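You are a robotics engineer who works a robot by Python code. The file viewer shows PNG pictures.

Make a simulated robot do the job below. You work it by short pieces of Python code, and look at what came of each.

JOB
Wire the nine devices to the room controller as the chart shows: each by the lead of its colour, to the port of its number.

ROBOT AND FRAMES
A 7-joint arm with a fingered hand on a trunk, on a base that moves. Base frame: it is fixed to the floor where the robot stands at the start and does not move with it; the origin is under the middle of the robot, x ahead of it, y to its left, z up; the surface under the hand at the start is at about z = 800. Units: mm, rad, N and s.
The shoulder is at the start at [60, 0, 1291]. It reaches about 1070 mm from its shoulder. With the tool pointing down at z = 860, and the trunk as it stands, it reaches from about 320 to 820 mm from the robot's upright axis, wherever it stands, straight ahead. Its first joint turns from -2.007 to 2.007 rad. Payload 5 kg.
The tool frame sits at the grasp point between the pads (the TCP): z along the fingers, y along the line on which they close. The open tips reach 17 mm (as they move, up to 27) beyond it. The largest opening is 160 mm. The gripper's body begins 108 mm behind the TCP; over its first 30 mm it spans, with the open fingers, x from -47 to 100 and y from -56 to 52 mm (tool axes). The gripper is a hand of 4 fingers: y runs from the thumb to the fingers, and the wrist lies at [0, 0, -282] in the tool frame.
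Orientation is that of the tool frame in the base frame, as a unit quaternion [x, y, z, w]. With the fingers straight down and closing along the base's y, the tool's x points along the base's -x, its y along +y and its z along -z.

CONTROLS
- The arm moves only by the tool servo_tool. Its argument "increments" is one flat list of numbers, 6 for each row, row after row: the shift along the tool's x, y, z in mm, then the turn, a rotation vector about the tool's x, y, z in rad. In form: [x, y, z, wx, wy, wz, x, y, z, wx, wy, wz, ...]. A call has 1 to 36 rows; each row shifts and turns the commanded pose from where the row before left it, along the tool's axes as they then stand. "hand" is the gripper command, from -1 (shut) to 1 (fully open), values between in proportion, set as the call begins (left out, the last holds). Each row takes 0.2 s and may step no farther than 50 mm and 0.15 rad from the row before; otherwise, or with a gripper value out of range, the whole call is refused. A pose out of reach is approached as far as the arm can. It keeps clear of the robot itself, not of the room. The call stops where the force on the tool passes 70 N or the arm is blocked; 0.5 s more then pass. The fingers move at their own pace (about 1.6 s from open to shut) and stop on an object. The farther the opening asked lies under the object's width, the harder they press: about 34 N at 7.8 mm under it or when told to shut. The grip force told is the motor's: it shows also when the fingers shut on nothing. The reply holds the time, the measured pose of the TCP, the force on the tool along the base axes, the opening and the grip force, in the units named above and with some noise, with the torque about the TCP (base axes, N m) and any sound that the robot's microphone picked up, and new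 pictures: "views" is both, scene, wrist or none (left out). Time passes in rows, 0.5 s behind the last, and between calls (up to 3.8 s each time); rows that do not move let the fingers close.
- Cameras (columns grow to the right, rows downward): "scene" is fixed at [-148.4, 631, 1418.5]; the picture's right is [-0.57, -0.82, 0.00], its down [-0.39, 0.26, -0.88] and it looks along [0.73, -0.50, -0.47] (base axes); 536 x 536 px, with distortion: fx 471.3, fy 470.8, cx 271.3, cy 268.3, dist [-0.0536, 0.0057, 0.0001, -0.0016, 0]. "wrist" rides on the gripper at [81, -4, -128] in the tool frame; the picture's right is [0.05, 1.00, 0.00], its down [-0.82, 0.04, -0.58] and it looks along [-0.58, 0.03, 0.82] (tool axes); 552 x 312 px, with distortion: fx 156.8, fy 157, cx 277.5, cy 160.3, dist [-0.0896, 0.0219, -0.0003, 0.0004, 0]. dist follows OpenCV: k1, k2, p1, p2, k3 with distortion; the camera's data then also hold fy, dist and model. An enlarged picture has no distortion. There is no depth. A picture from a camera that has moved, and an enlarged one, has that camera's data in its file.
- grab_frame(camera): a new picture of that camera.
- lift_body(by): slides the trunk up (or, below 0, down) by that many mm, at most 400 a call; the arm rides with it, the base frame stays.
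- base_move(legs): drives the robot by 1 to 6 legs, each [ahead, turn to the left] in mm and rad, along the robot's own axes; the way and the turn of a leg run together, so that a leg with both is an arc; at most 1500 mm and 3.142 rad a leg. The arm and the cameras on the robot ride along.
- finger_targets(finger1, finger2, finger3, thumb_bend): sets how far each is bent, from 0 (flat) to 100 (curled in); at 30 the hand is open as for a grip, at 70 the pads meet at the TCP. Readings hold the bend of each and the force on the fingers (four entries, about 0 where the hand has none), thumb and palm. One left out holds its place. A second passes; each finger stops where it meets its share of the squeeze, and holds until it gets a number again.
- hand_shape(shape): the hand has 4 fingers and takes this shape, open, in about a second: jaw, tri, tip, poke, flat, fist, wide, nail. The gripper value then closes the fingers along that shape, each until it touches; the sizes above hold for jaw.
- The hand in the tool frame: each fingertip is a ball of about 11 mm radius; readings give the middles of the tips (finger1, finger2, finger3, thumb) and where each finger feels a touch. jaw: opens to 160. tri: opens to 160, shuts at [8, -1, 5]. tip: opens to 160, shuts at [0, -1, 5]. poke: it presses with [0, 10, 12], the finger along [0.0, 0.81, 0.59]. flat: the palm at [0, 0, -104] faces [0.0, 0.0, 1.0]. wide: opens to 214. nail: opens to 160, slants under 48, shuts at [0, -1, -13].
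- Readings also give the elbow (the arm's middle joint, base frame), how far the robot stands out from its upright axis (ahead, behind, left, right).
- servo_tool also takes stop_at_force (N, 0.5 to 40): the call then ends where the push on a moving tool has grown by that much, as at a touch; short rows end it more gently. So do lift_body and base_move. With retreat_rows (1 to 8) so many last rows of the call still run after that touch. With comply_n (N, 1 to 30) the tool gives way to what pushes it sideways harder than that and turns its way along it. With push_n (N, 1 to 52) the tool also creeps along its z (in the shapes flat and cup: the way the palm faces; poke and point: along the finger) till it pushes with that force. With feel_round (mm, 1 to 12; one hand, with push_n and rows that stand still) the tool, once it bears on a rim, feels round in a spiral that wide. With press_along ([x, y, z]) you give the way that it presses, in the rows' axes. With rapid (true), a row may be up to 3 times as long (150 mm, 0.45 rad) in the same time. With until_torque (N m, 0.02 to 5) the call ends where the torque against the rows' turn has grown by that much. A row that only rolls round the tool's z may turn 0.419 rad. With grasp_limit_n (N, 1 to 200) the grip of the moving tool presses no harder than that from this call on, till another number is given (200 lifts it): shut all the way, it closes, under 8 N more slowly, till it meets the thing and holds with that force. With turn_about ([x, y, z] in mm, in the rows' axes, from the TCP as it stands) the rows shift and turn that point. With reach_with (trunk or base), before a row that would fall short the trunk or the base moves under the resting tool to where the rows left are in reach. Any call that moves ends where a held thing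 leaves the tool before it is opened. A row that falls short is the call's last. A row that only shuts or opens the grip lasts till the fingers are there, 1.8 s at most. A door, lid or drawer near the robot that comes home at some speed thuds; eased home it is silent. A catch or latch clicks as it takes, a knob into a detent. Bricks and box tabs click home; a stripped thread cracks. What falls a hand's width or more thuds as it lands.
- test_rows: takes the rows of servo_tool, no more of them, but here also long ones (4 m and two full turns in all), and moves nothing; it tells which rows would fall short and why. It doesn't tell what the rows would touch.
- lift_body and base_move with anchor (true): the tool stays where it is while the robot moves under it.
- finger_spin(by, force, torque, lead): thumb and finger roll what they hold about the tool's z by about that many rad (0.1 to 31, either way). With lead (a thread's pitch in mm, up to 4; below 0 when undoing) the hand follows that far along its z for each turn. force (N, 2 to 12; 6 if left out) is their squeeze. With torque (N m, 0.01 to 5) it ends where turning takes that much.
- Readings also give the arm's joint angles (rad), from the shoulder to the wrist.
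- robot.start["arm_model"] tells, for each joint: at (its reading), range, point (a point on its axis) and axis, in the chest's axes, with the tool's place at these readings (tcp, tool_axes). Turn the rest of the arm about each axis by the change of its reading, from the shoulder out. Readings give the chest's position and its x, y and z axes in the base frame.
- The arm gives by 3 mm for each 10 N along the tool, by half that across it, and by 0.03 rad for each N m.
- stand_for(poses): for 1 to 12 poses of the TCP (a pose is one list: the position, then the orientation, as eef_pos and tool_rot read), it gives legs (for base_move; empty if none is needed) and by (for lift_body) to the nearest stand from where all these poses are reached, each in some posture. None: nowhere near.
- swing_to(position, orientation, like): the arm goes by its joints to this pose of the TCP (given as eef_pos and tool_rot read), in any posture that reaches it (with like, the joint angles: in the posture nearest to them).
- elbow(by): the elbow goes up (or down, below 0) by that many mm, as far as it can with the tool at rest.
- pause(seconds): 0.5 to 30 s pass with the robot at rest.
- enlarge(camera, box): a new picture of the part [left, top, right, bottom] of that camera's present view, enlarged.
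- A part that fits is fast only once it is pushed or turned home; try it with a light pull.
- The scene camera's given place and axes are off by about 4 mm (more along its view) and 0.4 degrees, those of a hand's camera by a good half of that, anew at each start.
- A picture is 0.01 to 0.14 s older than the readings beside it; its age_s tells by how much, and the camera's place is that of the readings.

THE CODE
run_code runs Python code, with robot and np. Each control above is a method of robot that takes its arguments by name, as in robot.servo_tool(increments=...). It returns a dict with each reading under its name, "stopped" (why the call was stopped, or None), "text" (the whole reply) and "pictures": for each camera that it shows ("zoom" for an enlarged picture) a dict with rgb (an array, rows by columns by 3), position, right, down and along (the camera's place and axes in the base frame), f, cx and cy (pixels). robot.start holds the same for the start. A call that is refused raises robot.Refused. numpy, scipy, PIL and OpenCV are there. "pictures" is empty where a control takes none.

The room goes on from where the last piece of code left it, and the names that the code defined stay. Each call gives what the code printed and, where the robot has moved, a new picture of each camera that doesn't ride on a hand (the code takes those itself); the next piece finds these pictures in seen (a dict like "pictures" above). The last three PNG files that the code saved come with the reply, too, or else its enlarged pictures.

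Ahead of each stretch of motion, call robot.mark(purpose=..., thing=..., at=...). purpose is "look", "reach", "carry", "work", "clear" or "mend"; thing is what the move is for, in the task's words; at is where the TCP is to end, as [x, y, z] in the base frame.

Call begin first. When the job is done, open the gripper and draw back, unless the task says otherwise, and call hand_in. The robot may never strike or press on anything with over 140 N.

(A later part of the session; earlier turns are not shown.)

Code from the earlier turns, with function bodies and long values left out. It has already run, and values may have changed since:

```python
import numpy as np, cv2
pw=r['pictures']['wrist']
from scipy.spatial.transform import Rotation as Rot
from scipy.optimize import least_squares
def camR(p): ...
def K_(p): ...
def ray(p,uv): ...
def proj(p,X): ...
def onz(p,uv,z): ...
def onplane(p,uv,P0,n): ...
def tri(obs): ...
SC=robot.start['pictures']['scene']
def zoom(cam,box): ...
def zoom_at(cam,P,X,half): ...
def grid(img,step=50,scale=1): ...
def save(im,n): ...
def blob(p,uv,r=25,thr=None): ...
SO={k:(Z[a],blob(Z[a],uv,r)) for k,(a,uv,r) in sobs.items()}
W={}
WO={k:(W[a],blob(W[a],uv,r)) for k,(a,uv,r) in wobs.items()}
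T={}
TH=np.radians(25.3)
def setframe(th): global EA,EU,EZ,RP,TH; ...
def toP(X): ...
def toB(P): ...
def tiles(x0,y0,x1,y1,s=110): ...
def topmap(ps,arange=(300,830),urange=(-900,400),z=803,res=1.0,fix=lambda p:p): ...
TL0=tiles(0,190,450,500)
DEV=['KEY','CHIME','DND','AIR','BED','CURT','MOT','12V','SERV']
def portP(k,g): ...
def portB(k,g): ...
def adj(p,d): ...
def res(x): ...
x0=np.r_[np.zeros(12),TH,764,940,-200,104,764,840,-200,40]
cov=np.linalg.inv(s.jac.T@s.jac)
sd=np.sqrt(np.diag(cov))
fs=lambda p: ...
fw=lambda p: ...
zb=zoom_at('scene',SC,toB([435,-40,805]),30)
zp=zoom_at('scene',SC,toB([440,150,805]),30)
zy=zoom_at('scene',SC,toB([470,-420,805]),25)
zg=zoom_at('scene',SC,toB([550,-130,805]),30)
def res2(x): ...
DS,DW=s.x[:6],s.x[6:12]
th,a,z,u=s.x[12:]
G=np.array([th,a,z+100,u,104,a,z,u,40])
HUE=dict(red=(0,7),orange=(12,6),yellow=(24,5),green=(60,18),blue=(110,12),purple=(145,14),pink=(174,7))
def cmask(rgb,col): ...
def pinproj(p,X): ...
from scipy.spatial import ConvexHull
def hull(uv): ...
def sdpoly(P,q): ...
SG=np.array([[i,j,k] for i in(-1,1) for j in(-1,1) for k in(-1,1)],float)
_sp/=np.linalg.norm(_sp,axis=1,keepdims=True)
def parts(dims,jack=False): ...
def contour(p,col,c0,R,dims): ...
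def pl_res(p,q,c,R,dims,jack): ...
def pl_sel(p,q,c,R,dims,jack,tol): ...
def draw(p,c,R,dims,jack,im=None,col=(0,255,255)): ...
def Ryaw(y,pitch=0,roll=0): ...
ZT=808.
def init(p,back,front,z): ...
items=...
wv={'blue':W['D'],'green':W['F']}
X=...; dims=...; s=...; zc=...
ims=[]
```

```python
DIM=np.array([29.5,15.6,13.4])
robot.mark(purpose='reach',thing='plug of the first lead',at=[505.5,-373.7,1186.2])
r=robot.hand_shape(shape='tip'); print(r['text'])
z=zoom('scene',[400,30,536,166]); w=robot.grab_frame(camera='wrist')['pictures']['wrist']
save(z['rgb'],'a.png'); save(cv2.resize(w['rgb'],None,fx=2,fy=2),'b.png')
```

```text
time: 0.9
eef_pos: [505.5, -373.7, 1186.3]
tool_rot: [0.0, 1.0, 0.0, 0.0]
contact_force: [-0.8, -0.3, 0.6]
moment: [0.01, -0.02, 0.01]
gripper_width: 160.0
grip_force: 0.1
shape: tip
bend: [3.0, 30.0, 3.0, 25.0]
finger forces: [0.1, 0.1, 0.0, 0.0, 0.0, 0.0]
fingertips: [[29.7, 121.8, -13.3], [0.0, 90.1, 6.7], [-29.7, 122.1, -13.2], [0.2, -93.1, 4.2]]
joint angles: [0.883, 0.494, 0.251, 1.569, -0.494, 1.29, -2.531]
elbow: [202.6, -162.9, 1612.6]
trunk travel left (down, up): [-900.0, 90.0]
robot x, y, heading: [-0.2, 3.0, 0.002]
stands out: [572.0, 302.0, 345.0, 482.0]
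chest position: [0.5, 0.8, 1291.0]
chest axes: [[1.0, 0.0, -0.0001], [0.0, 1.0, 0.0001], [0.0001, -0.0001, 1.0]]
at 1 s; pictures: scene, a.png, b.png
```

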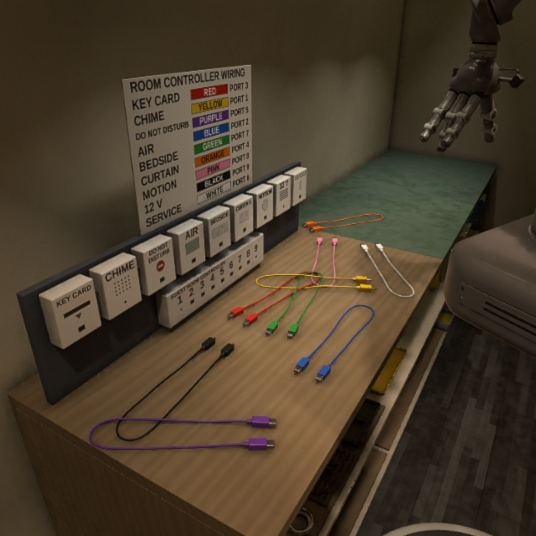

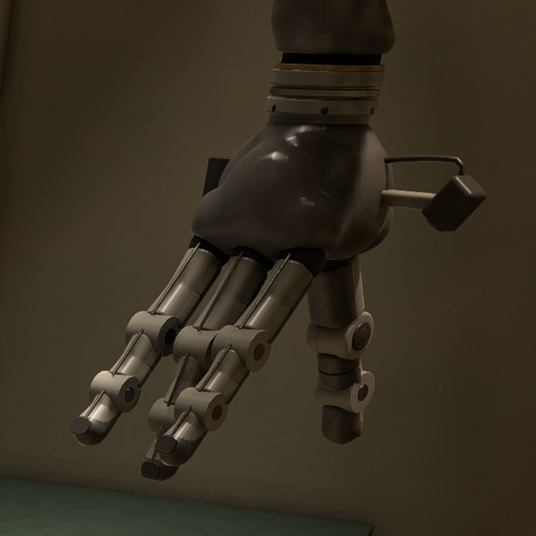

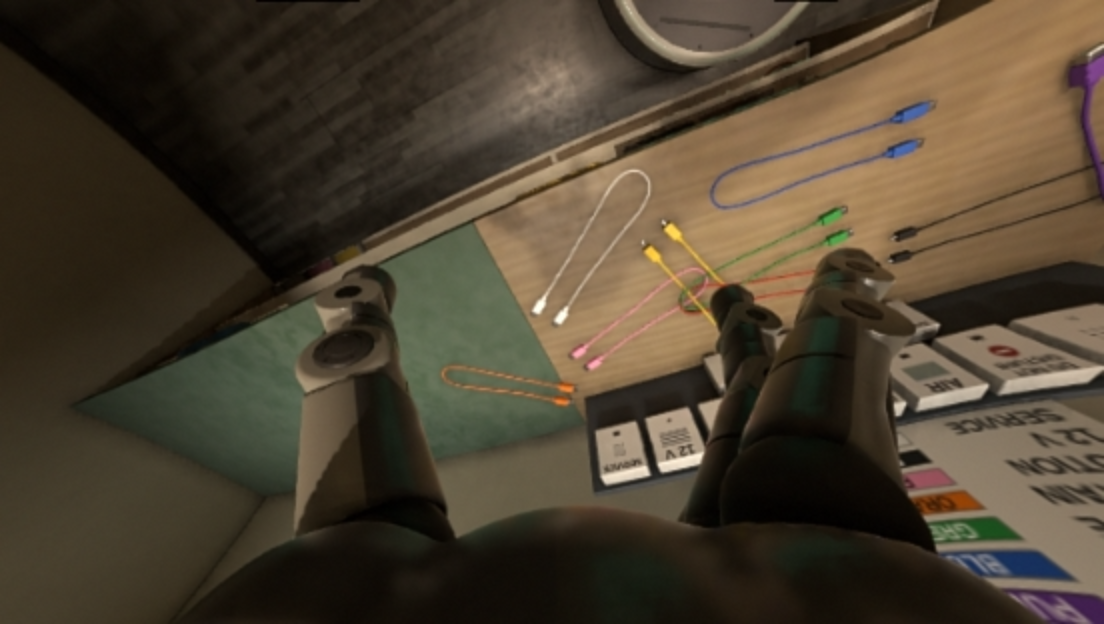

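```python
r=robot.finger_targets(finger1=0,finger2=62,finger3=100,thumb_bend=62); print(r['text'])
z=zoom('scene',[410,60,520,170]); w=robot.grab_frame(camera='wrist')['pictures']['wrist']
save(z['rgb'],'a.png'); save(cv2.resize(w['rgb'],None,fx=2,fy=2),'b.png')
```

```text
time: 2.2
eef_pos: [505.5, -373.7, 1186.2]
tool_rot: [0.0, 1.0, 0.0, 0.0]
contact_force: [0.0, -0.1, -0.9]
mean force: [-0.04, -0.16, 0.01]
moment: [0.01, 0.0, 0.0]
gripper_width: 167.2
grip_force: 0.0
shape: fingers
bend: [1.0, 55.0, 41.0, 62.0]
finger forces: [0.1, 0.0, 0.0, 0.0, 0.0, 0.0]
fingertips: [[30.7, 124.4, -14.3], [0.3, 39.5, 11.8], [-29.9, 65.6, 14.5], [-0.2, -54.8, 11.9]]
joint angles: [0.883, 0.494, 0.251, 1.569, -0.494, 1.29, -2.531]
elbow: [202.6, -162.9, 1612.6]
trunk travel left (down, up): [-900.0, 90.0]
robot x, y, heading: [-0.2, 3.0, 0.002]
stands out: [573.0, 302.0, 345.0, 455.0]
chest position: [0.5, 0.8, 1291.0]
chest axes: [[1.0, 0.0, -0.0001], [0.0, 1.0, 0.0001], [0.0001, -0.0001, 1.0]]
at 2 s; pictures: scene, a.png, b.png
```

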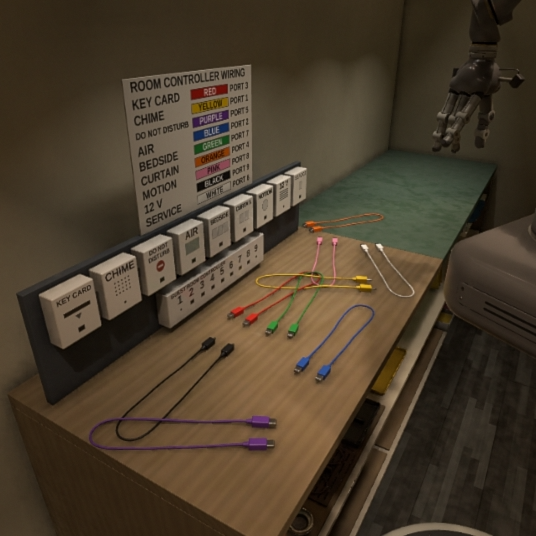

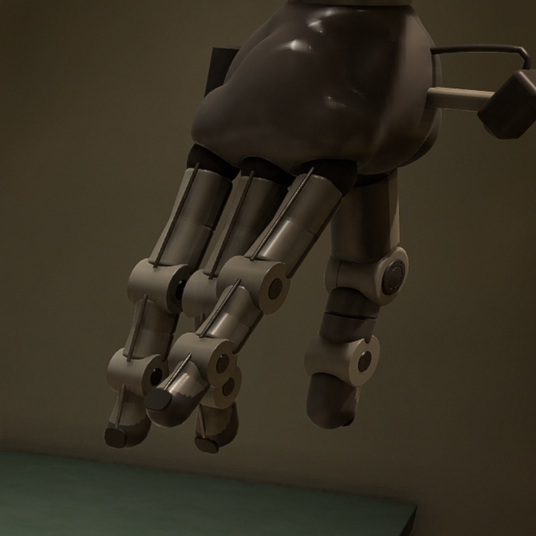

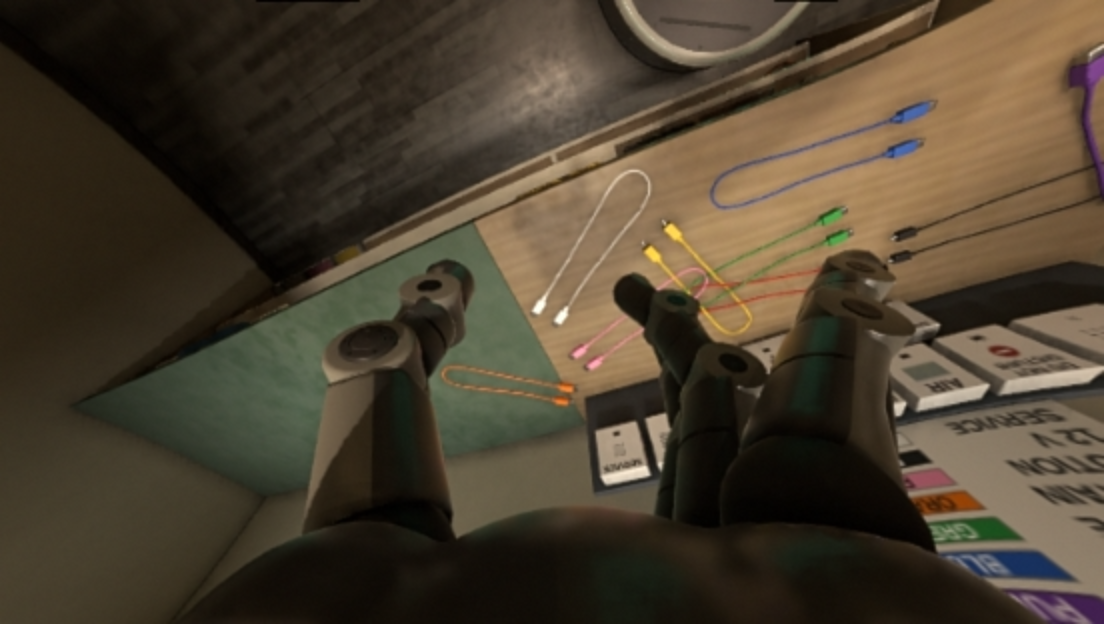

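```python
r=robot.grab_frame(camera='wrist'); print(r['text']); print(r.keys())
z=zoom('scene',[410,60,520,170]); w=r['pictures']['wrist']
save(z['rgb'],'a.png'); save(cv2.resize(w['rgb'],None,fx=2,fy=2),'b.png')
```

```text
taken
dict_keys(['stopped', 'text', 'taken', 'pictures'])
at 2 s; pictures: a.png, b.png
```

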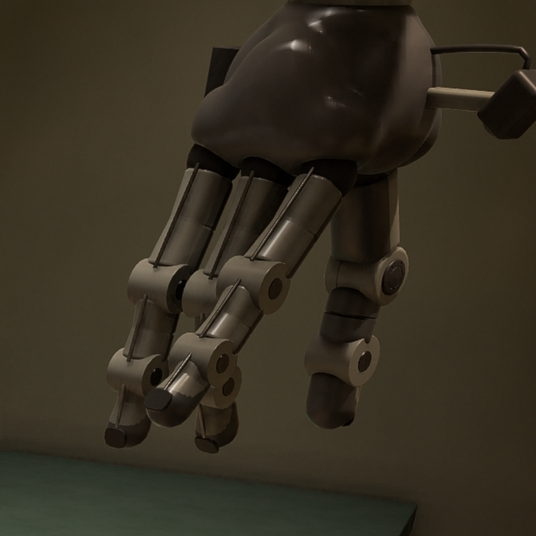

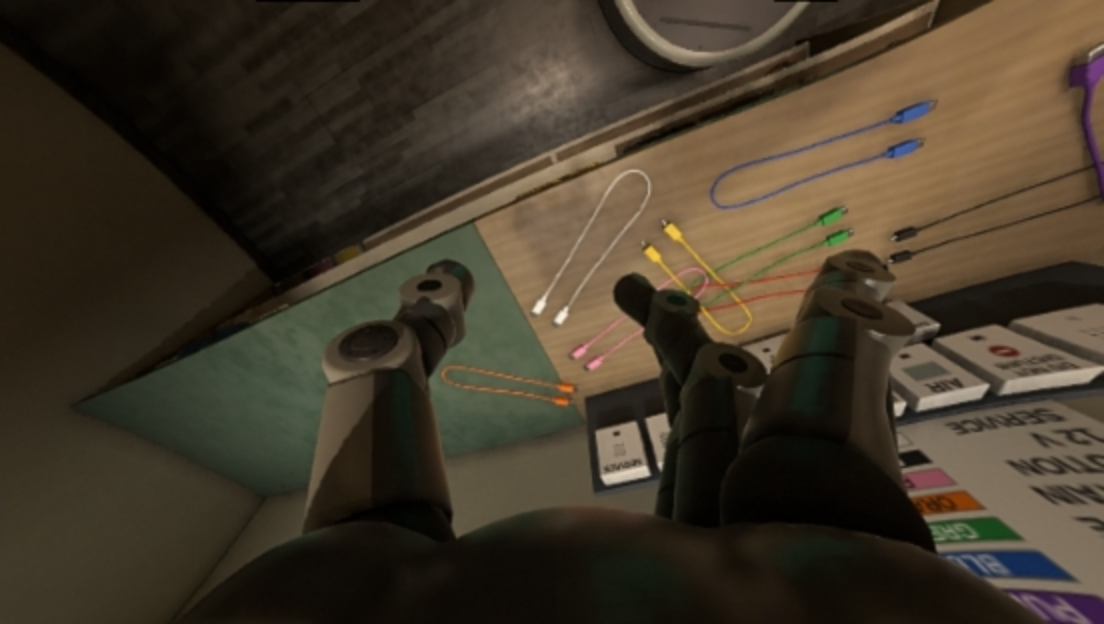

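```python
from scipy.spatial.transform import Slerp
from scipy.interpolate import CubicSpline
ST=r_last=None
LOG=[]
def upd(r):
    global ST
    ST=r; LOG.append({k:v for k,v in r.items() if k!='pictures'}); return r
ST=dict(eef_pos=[505.5,-373.7,1186.2],tool_rot=[0,1,0,0])
def pose(): return np.array(ST['eef_pos'],float),Rot.from_quat(ST['tool_rot']).as_matrix()
def Rtilt(phi):  # tool axes in plug axes (x nose, y left, z up), camera on top
    c,s=np.cos(phi),np.sin(phi); return np.array([[c,0,s],[0,-1,0],[s,0,-c]]).T
def rows_from(poses,start=None):
    p,R=start or pose(); out=[]
    for q,S in poses:
        out+=list(R.T@(q-p))+list(Rot.from_matrix(R.T@S).as_rotvec()); p,R=q,S
    return [float(x) for x in out]
def path(wps,vmax=42,wmax=0.13,blend=0.5,start=None,ease=True):
    # wps: list of (pos,R); corners rounded, eased at both ends
    W_=[start or pose()]+list(wps)
    ln=[max(np.linalg.norm(b[0]-a[0])/vmax,Rot.from_matrix(a[1].T@b[1]).magnitude()/wmax,1e-3) for a,b in zip(W_,W_[1:])]
    t=np.r_[0,np.cumsum(ln)]; P=np.array([w[0] for w in W_]); Q=np.array([Rot.from_matrix(w[1]).as_quat() for w in W_])
    for i in range(1,len(Q)):
        if Q[i]@Q[i-1]<0: Q[i]*=-1
    V=np.c_[P,Q]
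    def lin(s): return np.array([np.interp(s,t,V[:,j]) for j in range(3)]+list(slq(s)))
    sl=Slerp(t,Rot.from_quat(Q))
    def slq(s):
        q=sl(np.clip(s,0,t[-1])).as_quat(); i=min(max(np.searchsorted(t,s)-1,0),len(Q)-2)
        return q if q@(Q[i]+Q[i+1])>0 else -q
    def ev(s):
        for i in range(1,len(t)-1):
            h=min(ln[i-1]*blend,ln[i]*blend,2.5)
            if abs(s-t[i])<h:
                k=(s-t[i]+h)/(2*h); return (1-k)**2*lin(t[i]-h)+2*k*(1-k)*V[i]+k*k*lin(t[i]+h)
        return lin(s)
    n=int(np.ceil(t[-1]+(1.5 if ease else 0))); n=max(n,1)
    w=np.ones(n)
    if ease and n>=4: w[0]=.5;w[-1]=.3;w[-2]=.7
    elif ease and n>1: w[-1]=.5
    ss=np.cumsum(w)/w.sum()*t[-1]
    out=[]
    for s in ss:
        v=ev(min(s,t[-1])); out.append((v[:3],Rot.from_quat(v[3:]).as_matrix()))
    out[-1]=W_[-1]
    return out
def brief(r):
    p,R=pose()
    print('t',r.get('time'),'stop',r['stopped'],'P',toP(p),'F',toP(r['contact_force']),'w',r['gripper_width'],'g',r['grip_force'],'bend',r['bend'],'ff',r['finger forces'])
    print('  tips',r['fingertips'],'q',r['joint angles'],'elb',toP(r['elbow']),'ch',r['chest position'])
    known={'stopped','text','time','eef_pos','tool_rot','contact_force','moment','gripper_width','grip_force','shape','bend','finger forces','fingertips','joint angles','elbow','trunk travel left (down, up)','robot x, y, heading','stands out','chest position','chest axes','pictures'}
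    ex={k:v for k,v in r.items() if k not in known}
    if ex: print('  ',ex)
def go(poses,extra=0,**kw):
    rows=rows_from(poses)+[0.]*6*extra
    for i in range(0,len(rows),216):
        r=upd(robot.servo_tool(increments=rows[i:i+216],**kw)); brief(r)
        if r['stopped']: break
    return r
def test(poses,start=None):
    if len(poses)>36:
        idx=np.unique(np.round(np.linspace(0,len(poses)-1,36)).astype(int)); poses=[poses[i] for i in idx]
    r=robot.test_rows(increments=rows_from(poses,start)); print(len(poses),r['text']); return r
PHI=np.radians(45)
PIN=np.array([0,-1,6.])
def grasp_pose(a,u,yaw,zball=812,back=6,phi=None,pin=None):
    Rp=Ryaw(yaw); R=Rp@Rtilt(PHI if phi is None else phi)
    c=toB([a,u,zball])-Rp[:,0]*back
    return c-R@(PIN if pin is None else pin),R
gp,gR=grasp_pose(577.4,-131.8,1.67)
hov=(gp+np.array([0,0,75.])-Ryaw(1.67)[:,0]*15,gR)
P1=path([hov])
ins=grasp_pose(762-15-20,-277,0,zball=849)
rr=test(P1+[(gp,gR),(gp+[0,0,50],gR)]+path([ins],start=(gp+[0,0,50],gR)))
print(rr.keys())
```

```text
33 every row is in reach
fingertips at the last pose, as now bent (base frame): [[830.0, -55.0, 884.0], [792.0, 21.0, 845.0], [785.0, -11.0, 822.0], [752.0, 105.0, 845.0]]
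dict_keys(['stopped', 'text', 'every row is in reach', 'fingertips at the last pose, as now bent (base frame)', 'pictures'])
at 2 s; pictures: scene
```

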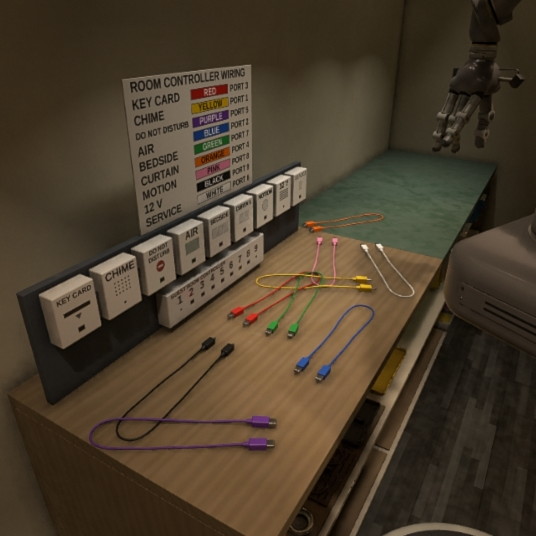

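```python
robot.mark(purpose='reach',thing='green lead, first plug',at=[float(x) for x in gp])
r=go(P1)
w=robot.grab_frame(camera='wrist')['pictures']['wrist']; WP=[w]
z=zoom_at('scene',SC,pose()[0]+[0,0,30],60)
save(z['rgb'],'a.png'); save(cv2.resize(w['rgb'],None,fx=2,fy=2),'b.png')
print(toP(hov[0]))
```

```text
t 5.9 stop None P [ 582.86 -156.26  889.4 ] F [ 0.23 -0.44 -0.4 ] w 142.4 g 0.1 bend [1.0, 62.0, 95.0, 62.0] ff [0.0, 0.1, 0.1, 0.1, 0.0, 0.0]
  tips [[30.7, 124.4, -14.3], [-0.6, 27.0, 5.9], [-30.2, -26.2, -42.1], [0.3, -28.9, 3.6]] q [0.286, 1.251, 0.291, 1.288, -0.04, 1.372, -1.274] elb [ 344.33 -268.45 1375.  ] ch [0.4, 1.2, 1291.0]
   {"joints allow a turn about the tool's z of": [5.585, -2.094]}
[ 580.9  -156.82  891.24]
at 6 s; pictures: scene, a.png, b.png
```

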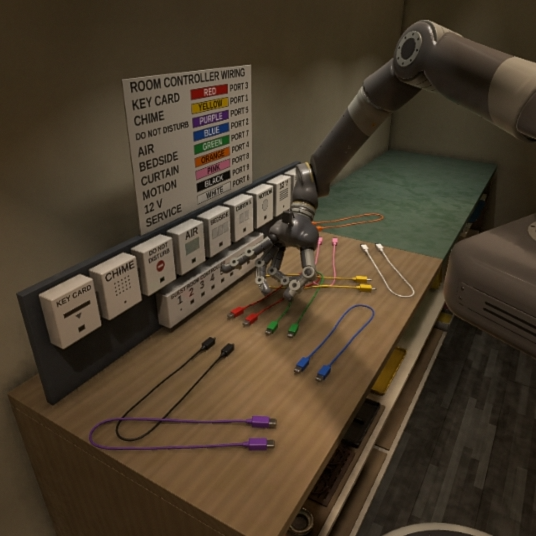

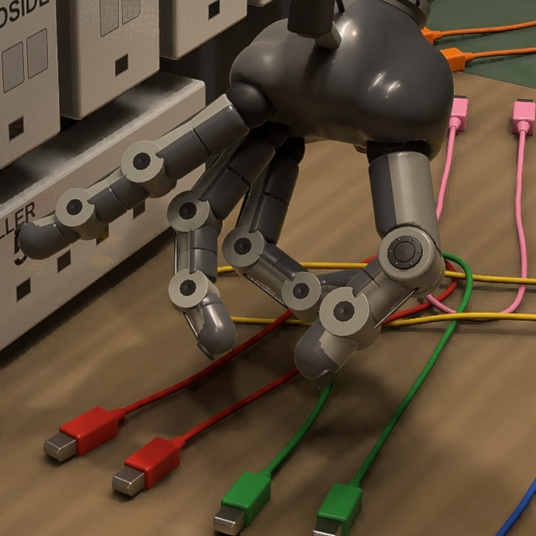

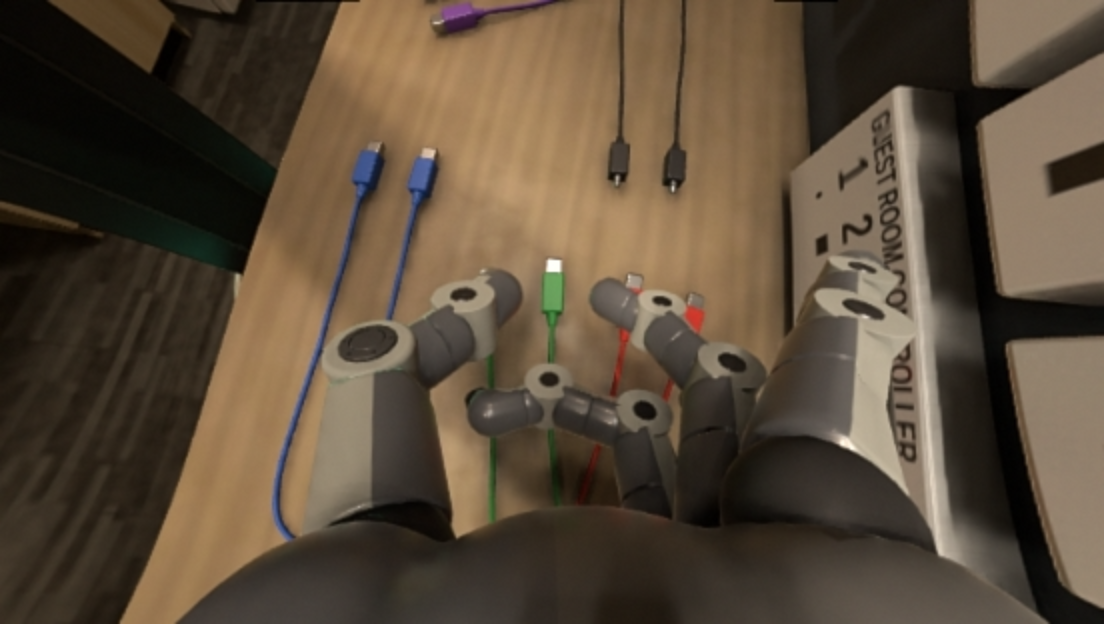

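```python
p0,R0=pose()
def toT(X,P=None):
    p,R=P or pose(); return (np.array(X)-p)@R
zs_=fs(z); ww=fw(w)
pts={'f2dip':((662,302),(188,289)),'f2pip':((732,362),(188,211)),'f3dip':((549,379),(302,291)),'f3pip':((645,410),(242,246)),'thdip':((463,294),(343,311)),'thpip':((363,342),(405,252)),'f1dip':((862,266),(76,207)),'f1pip':((862,308),(141,161))}
for k,(a,b) in pts.items():
    X,e=tri([(ww,(np.array(a)-0.5)/2),(zs_,b)]); print(k,toT(X),np.array(e))
for t in ST['fingertips']: print(proj(ww,p0+R0@t)*2,proj(zs_,p0+R0@t))
print(toT(w['position']))
W1={}
for n,b in dict(A=[230,110,350,178],B=[380,60,470,150],C=[160,55,250,106],D=[285,55,375,106]).items(): W1[n]=zoom('wrist',b)
save(np.vstack([np.hstack([grid(W1[a]['rgb']),grid(W1[b]['rgb'])]) for a,b in('AB','CD')]),'a.png')
z2=zoom_at('scene',SC,p0+[0,0,10],35); save(grid(z2['rgb']),'b.png')
```

```text
f2dip [ 10.97  42.56 -12.26] [0.61 0.61]
f2pip [ 12.71  55.41 -51.99] [0.55 0.55]
f3dip [-19.06  -5.31 -31.65] [0.68 0.68]
f3pip [-17.71  33.29 -47.98] [0.41 0.41]
thdip [ 13.89 -41.63 -18.1 ] [0.22 0.22]
thpip [ 16.33 -64.41 -53.68] [0.14 0.14]
f1dip [ 42.61 101.63 -33.48] [0.65 0.65]
f1pip [ 43.19  74.79 -63.78] [0.19 0.19]
[854.64 275.11] [ 32.75 239.77]
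[614.41 300.83] [210.69 335.16]
[496.88 412.91] [349.6  287.26]
[501.87 296.41] [313.04 354.53]
[  80.23   -6.51 -129.1 ]
at 6 s; pictures: a.png, b.png
```

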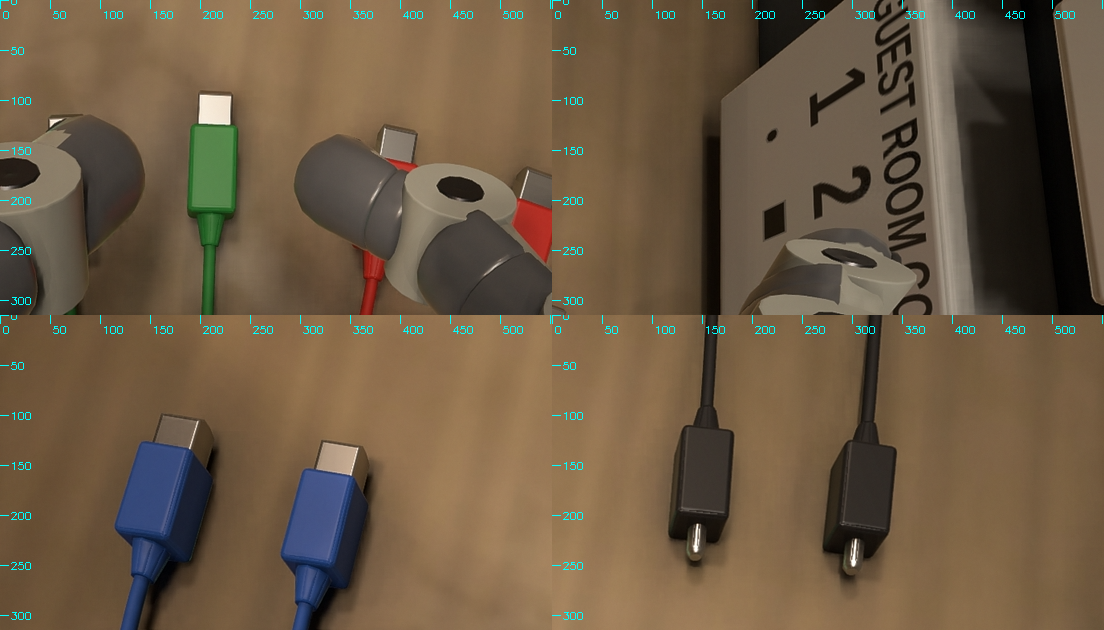

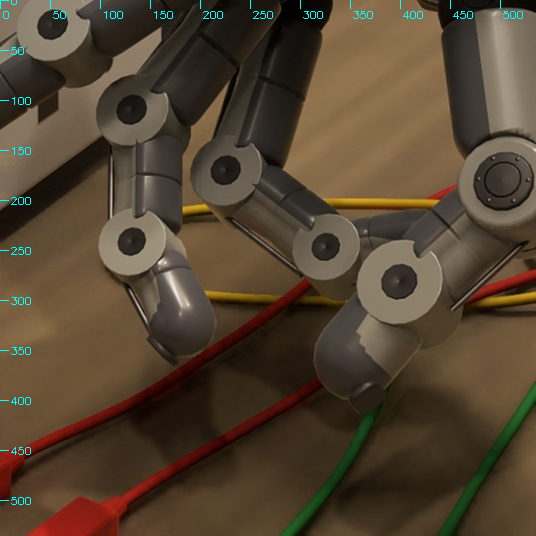

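```python
print(ST['tool_rot'],ST['eef_pos'])
CT_p=toT(pw['position'],(np.array([505.5,-373.7,1186.25]),Rot.from_quat([0,1,0,0]).as_matrix())); CT_R=camR(pw)@Rot.from_quat([0,1,0,0]).as_matrix()
print(CT_p,CT_R)
def tool_from_cam(p):
    R=camR(p).T@CT_R; return np.array(p['position'],float)-R@CT_p,R
tp,tR=tool_from_cam(W1['A']); print(toP(tp),toP(hov[0]),Rot.from_matrix(hov[1].T@tR).as_rotvec()*1000,Rot.from_matrix(hov[1].T@R0).as_rotvec()*1000)
# observations
POBS=[('s',k,p,uv,0.4) for k,(p,uv) in SO.items()]+[('w',k,p,uv,0.6) for k,(p,uv) in WO.items()]
POBS+=[('w','p1',W1['B'],blob(W1['B'],(220,135),14),0.7),('w','p2',W1['B'],blob(W1['B'],(223,221),26),0.7)]
PL={'blue1':['blue',X[0].copy(),[('s',zb),('w',W['D']),('w',W1['C'])]],'blue2':['blue',X[1].copy(),[('s',zb),('w',W['D']),('w',W1['C'])]],
'green1':['green',X[4].copy(),[('s',zg),('w',W['F']),('w',W1['A'])]],'green2':['green',X[5].copy(),[('s',zg),('w',W['F'])]],
'purple1':['purple',X[2].copy(),[('s',zp)]],'purple2':['purple',X[3].copy(),[('s',zp)]]}
def ballpts(p,c,rad,a0,a1,n=25):
    g=cv2.GaussianBlur(p['rgb'].astype(np.float32),(0,0),0.8); out=[]
    for an in np.radians(np.linspace(a0,a1,n)):
        rs=np.arange(rad-12,rad+12,0.5); xs=(c[0]+rs*np.cos(an)).astype(np.float32); ys=(c[1]+rs*np.sin(an)).astype(np.float32)
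        v=cv2.remap(g,xs[None],ys[None],cv2.INTER_LINEAR)[0]; d=np.linalg.norm(v[2:]-v[:-2],axis=1); i=d.argmax()+1; out.append((xs[i],ys[i]))
    return np.array(out)
bf=ballpts(W1['A'],(340,180),46,110,270); bt=ballpts(W1['A'],(92,176),52,-70,50)
def circ(q):
    s=least_squares(lambda v:np.linalg.norm(q-v[:2],axis=1)-v[2],np.r_[q.mean(0),45],loss='soft_l1'); return s.x,np.std(s.fun)
print(circ(bf),circ(bt),W1['A']['f'])
for t in (ST['fingertips'][1],ST['fingertips'][3]):
    Xb=tp+tR@t; print(proj(fw(W1['A']),Xb),11*W1['A']['f']/np.linalg.norm(Xb-W1['A']['position']))
ZC=807.2
def BA(tols=(4,2,1.2),show=True):
    global DS,DW,G,ZC,DIM
    names=list(PL)
    for tol in tols:
        Q={}
        for n in names:
            col,x,obs=PL[n]; c=toB([x[0],x[1],ZC]);R=Ryaw(x[2]); Q[n]=[]
            for cam,p in obs:
                pp=(fs if cam=='s' else fw)(p); q=pl_sel(pp,contour(pp,col,c,R,DIM),c,R,DIM,col in('yellow','black'),tol)
                Q[n].append(q[np.linspace(0,len(q)-1,min(len(q),40)).astype(int)] if len(q) else q)
        def f(v):
            ds,dw=v[:6],v[6:12]; th,a,z,u,zc=v[12:17]; d=v[17:20]; g=[th,a,z+100,u,104,a,z,u,40]
            r=[ds[:3]/[4,4,6],ds[3:]/0.007,dw[:3]/[2.4,2.4,3.6],dw[3:]/0.0042]
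            for cam,k,p,uv,sg in POBS: r.append((proj(adj(p,ds if cam=='s' else dw),portB(k,g))-uv)/(sg if cam=='s' else 2.0))
            for i,n in enumerate(names):
                x=v[20+3*i:23+3*i]
                for (cam,p),q in zip(PL[n][2],Q[n]):
                    if len(q): r.append(pl_res(adj(p,ds if cam=='s' else dw),q,toB([x[0],x[1],zc]),Ryaw(x[2]),d,False)/1.0)
            return np.concatenate(r)
        s=least_squares(f,np.r_[DS,DW,G[0],G[5],G[6],G[7],ZC,DIM,np.concatenate([PL[n][1] for n in names])],x_scale='jac',loss='soft_l1',f_scale=1.5,max_nfev=15)
        v=s.x; DS,DW=v[:6],v[6:12]; th,a,z,u,ZC=v[12:17]; DIM=v[17:20]; G=np.array([th,a,z+100,u,104,a,z,u,40])
        for i,n in enumerate(names): PL[n][1]=v[20+3*i:23+3*i]
    print('DS',DS[:3],DS[3:]*1000,'DW',DW[:3],DW[3:]*1000,'panel',np.degrees(th),a,z,u,'ZC',ZC,DIM,'cost',s.cost)
    print('sd',np.sqrt(np.diag(np.linalg.pinv(s.jac.T@s.jac)))[[0,1,2,6,7,8,13,14,15,16]])
    return s
s=BA(tols=(8,4,2,1.2))
for n in PL: print(n,PL[n][1])
print(s.fun[12:12+2*len(POBS)])
for t in (ST['fingertips'][1],ST['fingertips'][3]):
    Xb=tp+tR@t; print(proj(fw(W1['A']),Xb))
```

```text
[0.457, 0.803, 0.188, -0.334] [594.1, 105.8, 889.4]
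[  80.9    -5.8  -127.95] [[ 0.05  1.   -0.  ]
 [-0.81  0.04 -0.58]
 [-0.58  0.03  0.82]]
[ 582.28 -157.34  889.8 ] [ 580.9  -156.82  891.24] [ 4.11  2.77 -0.69] [2.37 1.04 2.36]
Traceback (most recent call last):
  File "code17", line 12, in <module>
    'green1':['green',X[4].copy(),[('s',zg),('w',W['F']),('w',W1['A'])]],'green2':['green',X[5].copy(),[('s',zg),('w',W['F'])]],
                      ~^^^
IndexError: index 4 is out of bounds for axis 0 with size 3
at 6 s; pictures: none, as the robot has not moved
```

```python
X6=np.array([[458.43,-49.96,1.54],[410.29,-48.8,1.56],[448.84,128.14,-2.67],[426.83,172.49,-2.59],[577.42,-131.79,1.67],[531.66,-147.11,1.76]])
PL={'blue1':['blue',X6[0].copy(),[('s',zb),('w',W['D']),('w',W1['C'])]],'blue2':['blue',X6[1].copy(),[('s',zb),('w',W['D']),('w',W1['C'])]],
'green1':['green',X6[4].copy(),[('s',zg),('w',W['F']),('w',W1['A'])]],'green2':['green',X6[5].copy(),[('s',zg),('w',W['F'])]],
'purple1':['purple',X6[2].copy(),[('s',zp)]],'purple2':['purple',X6[3].copy(),[('s',zp)]]}
def ballpts(p,c,rad,a0,a1,n=25):
    g=cv2.GaussianBlur(p['rgb'].astype(np.float32),(0,0),0.8); out=[]
    for an in np.radians(np.linspace(a0,a1,n)):
        rs=np.arange(rad-12,rad+12,0.5); xs=(c[0]+rs*np.cos(an)).astype(np.float32); ys=(c[1]+rs*np.sin(an)).astype(np.float32)
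        v=cv2.remap(g,xs[None],ys[None],cv2.INTER_LINEAR)[0]; d=np.linalg.norm(v[2:]-v[:-2],axis=1); i=d.argmax()+1; out.append((xs[i],ys[i]))
    return np.array(out)
bf=ballpts(W1['A'],(340,180),46,110,270); bt=ballpts(W1['A'],(92,176),52,-70,50)
def circ(q):
    s=least_squares(lambda v:np.linalg.norm(q-v[:2],axis=1)-v[2],np.r_[q.mean(0),45],loss='soft_l1'); return s.x,np.std(s.fun)
print(circ(bf),circ(bt),W1['A']['f'])
for t in (ST['fingertips'][1],ST['fingertips'][3]):
    Xb=tp+tR@t; print(proj(fw(W1['A']),Xb),11*W1['A']['f']/np.linalg.norm(Xb-W1['A']['position']))
ZC=807.2
def BA(tols=(4,2,1.2),show=True):
    global DS,DW,G,ZC,DIM
    names=list(PL)
    for tol in tols:
        Q={}
        for n in names:
            col,x,obs=PL[n]; c=toB([x[0],x[1],ZC]);R=Ryaw(x[2]); Q[n]=[]
            for cam,p in obs:
                pp=(fs if cam=='s' else fw)(p); q=pl_sel(pp,contour(pp,col,c,R,DIM),c,R,DIM,col in('yellow','black'),tol)
                Q[n].append(q[np.linspace(0,len(q)-1,min(len(q),40)).astype(int)] if len(q) else q)
        def f(v):
            ds,dw=v[:6],v[6:12]; th,a,z,u,zc=v[12:17]; d=v[17:20]; g=[th,a,z+100,u,104,a,z,u,40]
            r=[ds[:3]/[4,4,6],ds[3:]/0.007,dw[:3]/[2.4,2.4,3.6],dw[3:]/0.0042]
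            for cam,k,p,uv,sg in POBS: r.append((proj(adj(p,ds if cam=='s' else dw),portB(k,g))-uv)/(sg if cam=='s' else 2.0))
            for i,n in enumerate(names):
                x=v[20+3*i:23+3*i]
                for (cam,p),q in zip(PL[n][2],Q[n]):
                    if len(q): r.append(pl_res(adj(p,ds if cam=='s' else dw),q,toB([x[0],x[1],zc]),Ryaw(x[2]),d,False)/1.0)
            return np.concatenate(r)
        s=least_squares(f,np.r_[DS,DW,G[0],G[5],G[6],G[7],ZC,DIM,np.concatenate([PL[n][1] for n in names])],x_scale='jac',loss='soft_l1',f_scale=1.5,max_nfev=15)
        v=s.x; DS,DW=v[:6],v[6:12]; th,a,z,u,ZC=v[12:17]; DIM=v[17:20]; G=np.array([th,a,z+100,u,104,a,z,u,40])
        for i,n in enumerate(names): PL[n][1]=v[20+3*i:23+3*i]
    print('DS',DS[:3],DS[3:]*1000,'DW',DW[:3],DW[3:]*1000,'panel',np.degrees(th),a,z,u,'ZC',ZC,DIM,'cost',s.cost)
    print('sd',np.sqrt(np.diag(np.linalg.pinv(s.jac.T@s.jac)))[[0,1,2,6,7,8,13,14,15,16]])
    return s
s=BA(tols=(8,4,2,1.2))
for n in PL: print(n,PL[n][1])
print(s.fun[12:12+2*len(POBS)]); print(np.degrees(TH))
for t in (ST['fingertips'][1],ST['fingertips'][3]):
    Xb=tp+tR@t; print(proj(fw(W1['A']),Xb))
```

```text
(array([342.27, 183.17,  48.07]), np.float64(0.6998910915801377)) (array([ 86.53, 176.36,  57.67]), np.float64(0.31988654892421214)) 704.8
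[348.35 191.61] 48.422937511938706
[ 93.49 182.64] 49.69807663017994
DS [-1.71 -1.65 -3.96] [ 6.4   2.06 -8.92] DW [0.02 0.24 0.63] [-0.12  1.94 -1.45] panel 25.213854406690107 762.9482119647524 845.6432918540532 -197.65665366032428 ZC 807.8271852802884 [29.09 15.21 13.6 ] cost 21.272331033747044
sd [2.87 2.17 1.54 1.63 0.86 2.4  1.49 2.31 2.33 2.29]
blue1 [459.19 -49.44   1.55]
blue2 [411.16 -48.47   1.55]
green1 [ 578.39 -130.96    1.67]
green2 [ 532.57 -146.39    1.76]
purple1 [449.77 128.45  -2.67]
purple2 [427.67 172.78  -2.58]
[ 0.07 -0.61 -0.85 -0.41  0.66  0.58  0.86  0.52  0.24  0.22  0.42  0.33 -0.35 -0.5  -0.52 -0.59 -0.44 -0.65 -0.88  0.02 -0.13  0.21 -0.4   0.02  0.04  0.18
  0.23  0.23  0.22  0.03  0.31  0.3   0.46 -0.13  0.03  0.19  0.22  0.02  0.15  0.06  0.1   0.27 -0.2   0.22 -0.25  0.26 -0.03  0.3   0.12 -0.02 -0.17 -0.15]
25.105259216661167
[344.56 188.11]
[ 90.27 178.78]
at 6 s; pictures: none, as the robot has not moved
```

```python
setframe(G[0])
PHI=np.radians(40); PIN=np.array([0,0,5.]); BACK=9.0
CUR=None
def look(box=None):
    global CUR
    p=robot.grab_frame(camera='wrist')['pictures']['wrist'] if box is None else zoom('wrist',box)
    CUR=tool_from_cam(p); return p
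def upd(r):
    global ST,CUR
    ST=r; LOG.append({k:v for k,v in r.items() if k!='pictures'}); CUR=None; return r
def pose():
    if CUR is None: look()
    return CUR
def fitplug(col,x0,obs,tols=(5,2.5,1.2),zc=None):
    x=np.array(x0,float); jack=col in('yellow','black'); zc=zc or ZC
    for tol in tols:
        c=toB([x[0],x[1],zc]);R=Ryaw(x[2])
        Q=[(p,pl_sel(p,contour(p,col,c,R,DIM),c,R,DIM,jack,tol)) for p in obs]
        f=lambda v:np.concatenate([pl_res(p,q,toB([v[0],v[1],zc]),Ryaw(v[2]),DIM,jack) for p,q in Q if len(q)]+[(v-x)*1e-2])
        s=least_squares(f,x,loss='soft_l1',f_scale=0.4); x=s.x
    print(col,x,'n',[len(q) for p,q in Q],'rms %.2f'%np.std(s.fun)); return x
xg=fitplug('green',[578.4,-131,1.67],[fw(W1['A'])])
def gpose(x,dz=0,side=0,back=None,phi=None):
    p,R=grasp_pose(x[0],x[1],x[2],zball=ZC-6.8+12.1+dz,back=BACK if back is None else back,phi=phi,pin=PIN)
    return p+Ryaw(x[2])[:,1]*side,R
tgt=gpose(xg,dz=7,side=-1.5)
robot.mark(purpose='reach',thing='green lead, first plug',at=[float(x) for x in gpose(xg)[0]])
r=upd(robot.finger_targets(finger2=64.5,thumb_bend=64.5)); brief(r)
r=go(path([tgt],vmax=22))
WBOX=[225,112,335,174]
wz=look(WBOX); print(toP(pose()[0]-tgt[0]),Rot.from_matrix(tgt[1].T@pose()[1]).as_rotvec()*1000)
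x2=fitplug('green',xg,[fw(wz)])
z=zoom_at('scene',SC,pose()[0],25)
save(draw(fw(wz),toB([*x2[:2],ZC]),Ryaw(x2[2]),DIM,False),'a.png'); save(z['rgb'],'b.png')
```

```text
green [ 578.14 -131.86    1.68] n [193] rms 0.17
t 6.8 stop None P [ 582.1  -158.3   890.21] F [-0.05  0.36  0.  ] w 138.5 g 0.1 bend [1.0, 64.0, 100.0, 64.0] ff [0.0, 0.0, 0.1, 0.1, 0.0, 0.0]
  tips [[30.7, 124.4, -14.3], [-0.4, 23.2, 5.5], [-29.6, -24.3, -51.8], [-0.6, -24.7, 3.8]] q [0.286, 1.251, 0.291, 1.288, -0.04, 1.372, -1.274] elb [ 348.91 -268.63 1376.  ] ch [0.5, 0.9, 1291.0]
   {'mean force': [-0.07, 0.03, 0.16]}
t 8.2 stop None P [ 580.18 -142.06  823.22] F [-0.65 -0.69  0.4 ] w 138.6 g 0.0 bend [1.0, 64.0, 100.0, 64.0] ff [0.0, 0.1, 0.1, 0.0, 0.0, 0.0]
  tips [[30.7, 124.4, -14.3], [-0.4, 23.2, 5.5], [-29.6, -24.3, -51.8], [-0.6, -24.7, 3.8]] q [0.237, 1.325, 0.272, 1.297, 0.003, 1.178, -1.218] elb [ 360.7  -260.48 1348.1 ] ch [0.7, 0.9, 1291.0]
   {"joints allow a turn about the tool's z of": [5.236, -2.269]}
[-0.74  1.79 -0.74] [-0.15  1.34 -2.32]
green [ 577.86 -130.33    1.68] n [298] rms 0.12
at 8 s; pictures: scene, a.png, b.png
```

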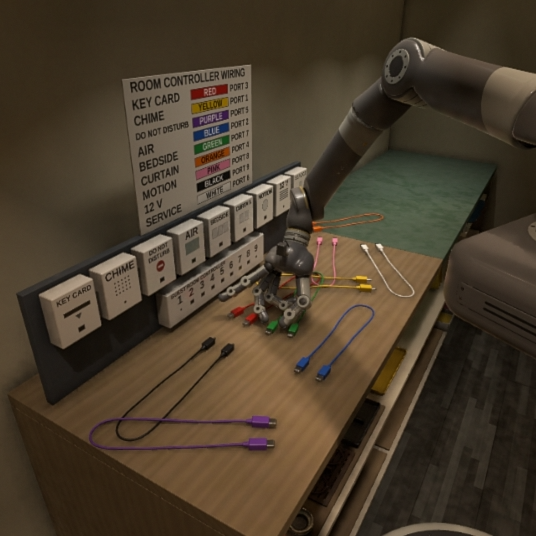

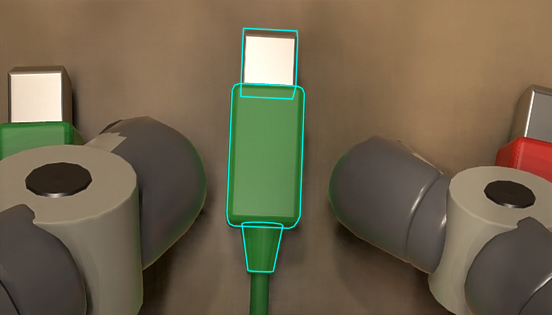

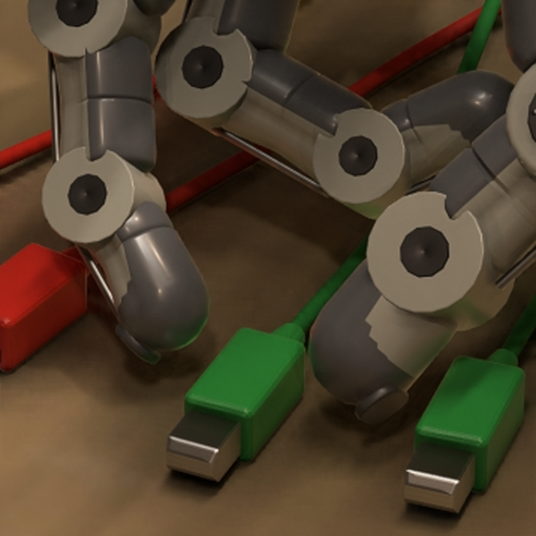

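```python
def gp_rows(x,dzs,side): return [gpose(x,dz=d,side=side) for d in dzs]
r=go(gp_rows(x2,[5,3.5,2.5,1.7,1,0.3,-0.4,-1.1,-1.8,-2.5,-3.2,-3.9],-2.5),stop_at_force=2.5); print(r['text'])
wz=look(WBOX); print(toP(pose()[0]-gpose(x2)[0]))
x3=fitplug('green',x2,[fw(wz)])
z=zoom_at('scene',SC,pose()[0],25)
save(draw(fw(wz),toB([*x3[:2],ZC]),Ryaw(x3[2]),DIM,False),'a.png'); save(z['rgb'],'b.png')
for t in ST['fingertips']: print(toP(pose()[0]+pose()[1]@t))
```

```text
t 10.5 stop stopped in row 9: the force on the tool changed by as much as was asked; the commanded pose now lies on the row's line, as far along as the tool got P [ 581.09 -143.58  817.69] F [ 0.72 -0.12  0.  ] w 137.7 g 0.0 bend [1.0, 64.0, 100.0, 64.0] ff [0.1, 0.1, 0.0, 0.0, 0.0, 0.0]
  tips [[29.7, 125.6, -15.0], [-0.4, 23.2, 5.5], [-29.6, -24.3, -51.8], [-0.5, -24.1, 4.4]] q [0.236, 1.337, 0.271, 1.285, 0.002, 1.18, -1.218] elb [ 359.02 -261.01 1343.3 ] ch [0.6, 1.0, 1291.0]
   {"joints allow a turn about the tool's z of": [5.236, -2.269], 'stopped in row 9': "the force on the tool changed by as much as was asked; the commanded pose now lies on the row's line, as far along as the tool got"}
time: 10.5
eef_pos: [587.6, 117.0, 819.0]
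tool_rot: [0.462, 0.818, 0.168, -0.297]
contact_force: [0.7, 0.2, 0.0]
moment: [-0.01, -0.01, -0.03]
gripper_width: 137.7
grip_force: 0.0
shape: fingers
bend: [1.0, 64.0, 100.0, 64.0]
finger forces: [0.1, 0.1, 0.0, 0.0, 0.0, 0.0]
fingertips: [[29.7, 125.6, -15.0], [-0.4, 23.2, 5.5], [-29.6, -24.3, -51.8], [-0.5, -24.1, 4.4]]
joint angles: [0.236, 1.337, 0.271, 1.285, 0.002, 1.18, -1.218]
elbow: [436.0, -83.2, 1343.3]
joints allow a turn about the tool's z of: [5.236, -2.269]
trunk travel left (down, up): [-900.0, 90.0]
robot x, y, heading: [-0.2, 3.0, 0.002]
stands out: [751.0, 302.0, 345.0, 345.0]
chest position: [0.6, 1.0, 1291.0]
chest axes: [[1.0, 0.0, -0.0001], [0.0, 1.0, 0.0], [0.0001, 0.0, 1.0]]
stopped in row 9: the force on the tool changed by as much as was asked; the commanded pose now lies on the row's line, as far along as the tool got
[ 1.91 -1.12  0.73]
green [ 577.75 -130.89    1.68] n [306] rms 0.12
[ 704.57 -117.38  848.48]
[ 603.83 -137.94  813.26]
[ 562.75 -201.79  838.32]
[ 556.87 -143.68  813.95]
at 10 s; pictures: scene, a.png, b.png
```

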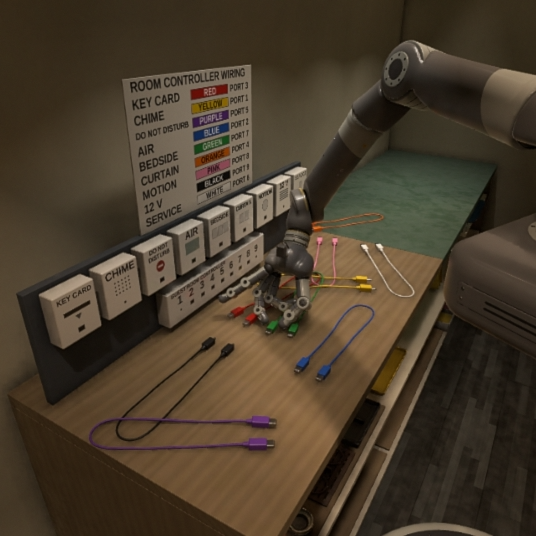

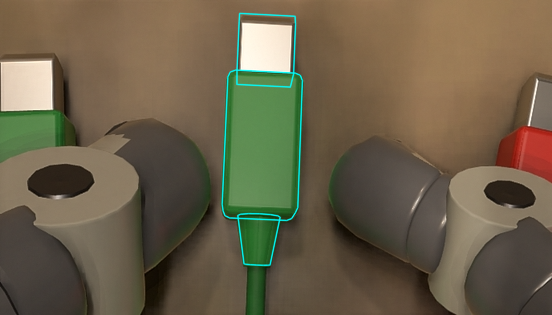

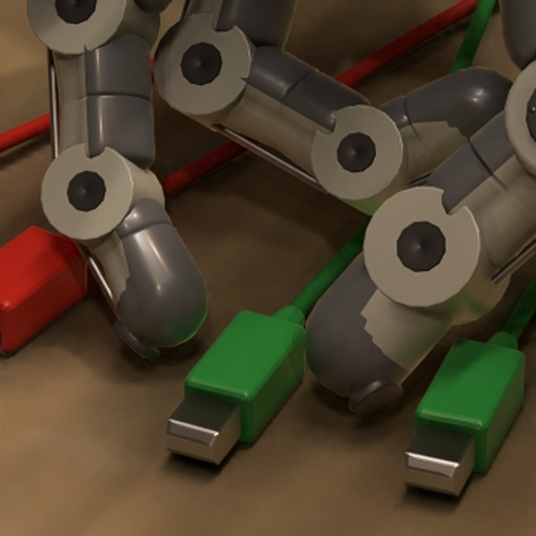

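```python
p_,R_=pose()
r=go([(p_+np.array([0,0,-1.2])+Ryaw(x3[2])[:,0]*0.8,R_)])
r=upd(robot.finger_targets(finger2=70,thumb_bend=70)); brief(r); print(r['text'])
wz=look(WBOX)
x4=fitplug('green',x3,[fw(wz)])
z=zoom_at('scene',SC,pose()[0],25)
save(draw(fw(wz),toB([*x4[:2],ZC]),Ryaw(x4[2]),DIM,False),'a.png'); save(z['rgb'],'b.png')
for t in ST['fingertips']: print(toP(pose()[0]+pose()[1]@t))
```

```text
t 10.7 stop None P [ 581.02 -143.37  817.69] F [-0.46  0.44  0.4 ] w 137.7 g 0.1 bend [1.0, 64.0, 100.0, 64.0] ff [0.0, 0.0, 0.0, 0.1, 0.0, 0.1]
  tips [[29.7, 125.6, -15.0], [-0.4, 23.2, 5.5], [-29.6, -24.3, -51.8], [-0.5, -24.1, 4.4]] q [0.236, 1.337, 0.272, 1.285, 0.002, 1.18, -1.218] elb [ 359.02 -261.01 1343.3 ] ch [0.5, 0.9, 1291.0]
   {"joints allow a turn about the tool's z of": [5.236, -2.269]}
t 11.6 stop None P [ 581.4  -144.61  821.08] F [-1.06 -0.38  8.2 ] w 131.6 g 10.9 bend [0.0, 66.0, 100.0, 70.0] ff [0.0, 8.0, 0.0, 0.0, 13.4, 0.0]
  tips [[29.7, 125.6, -15.0], [-0.9, 17.2, 9.2], [-29.6, -24.3, -51.8], [-0.6, -17.3, 6.6]] q [0.236, 1.335, 0.269, 1.279, -0.002, 1.19, -1.218] elb [ 362.2  -255.65 1345.  ] ch [-0.5, 0.6, 1292.2]
   {'mean force': [-0.85, -1.1, 4.83], 'touch': [None, [-0.7, 8.9, 9.0], None, [-4.7, -11.7, 14.3]]}
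time: 11.6
eef_pos: [587.0, 116.7, 821.7]
tool_rot: [0.462, 0.818, 0.167, -0.299]
contact_force: [-0.8, -0.8, 8.2]
mean force: [-0.85, -1.1, 4.83]
moment: [-0.08, 0.18, 0.05]
gripper_width: 131.6
grip_force: 10.9
shape: fingers
bend: [0.0, 66.0, 100.0, 70.0]
finger forces: [0.0, 8.0, 0.0, 0.0, 13.4, 0.0]
fingertips: [[29.7, 125.6, -15.0], [-0.9, 17.2, 9.2], [-29.6, -24.3, -51.8], [-0.6, -17.3, 6.6]]
touch: [-, [-0.7, 8.9, 9.0], -, [-4.7, -11.7, 14.3]]
joint angles: [0.236, 1.335, 0.269, 1.279, -0.002, 1.19, -1.218]
elbow: [436.6, -77.0, 1345.0]
trunk travel left (down, up): [-900.0, 90.0]
robot x, y, heading: [-0.2, 3.0, 0.002]
stands out: [752.0, 302.0, 345.0, 345.0]
chest position: [-0.5, 0.6, 1292.2]
chest axes: [[1.0, -0.0001, 0.0004], [0.0001, 1.0, 0.0002], [-0.0004, -0.0002, 1.0]]
green [ 580.19 -130.16    1.71] n [322] rms 0.55
[ 704.95 -118.25  851.47]
[ 597.94 -137.59  813.43]
[ 563.21 -202.85  841.76]
[ 563.79 -142.69  815.66]
at 12 s; pictures: scene, a.png, b.png
```

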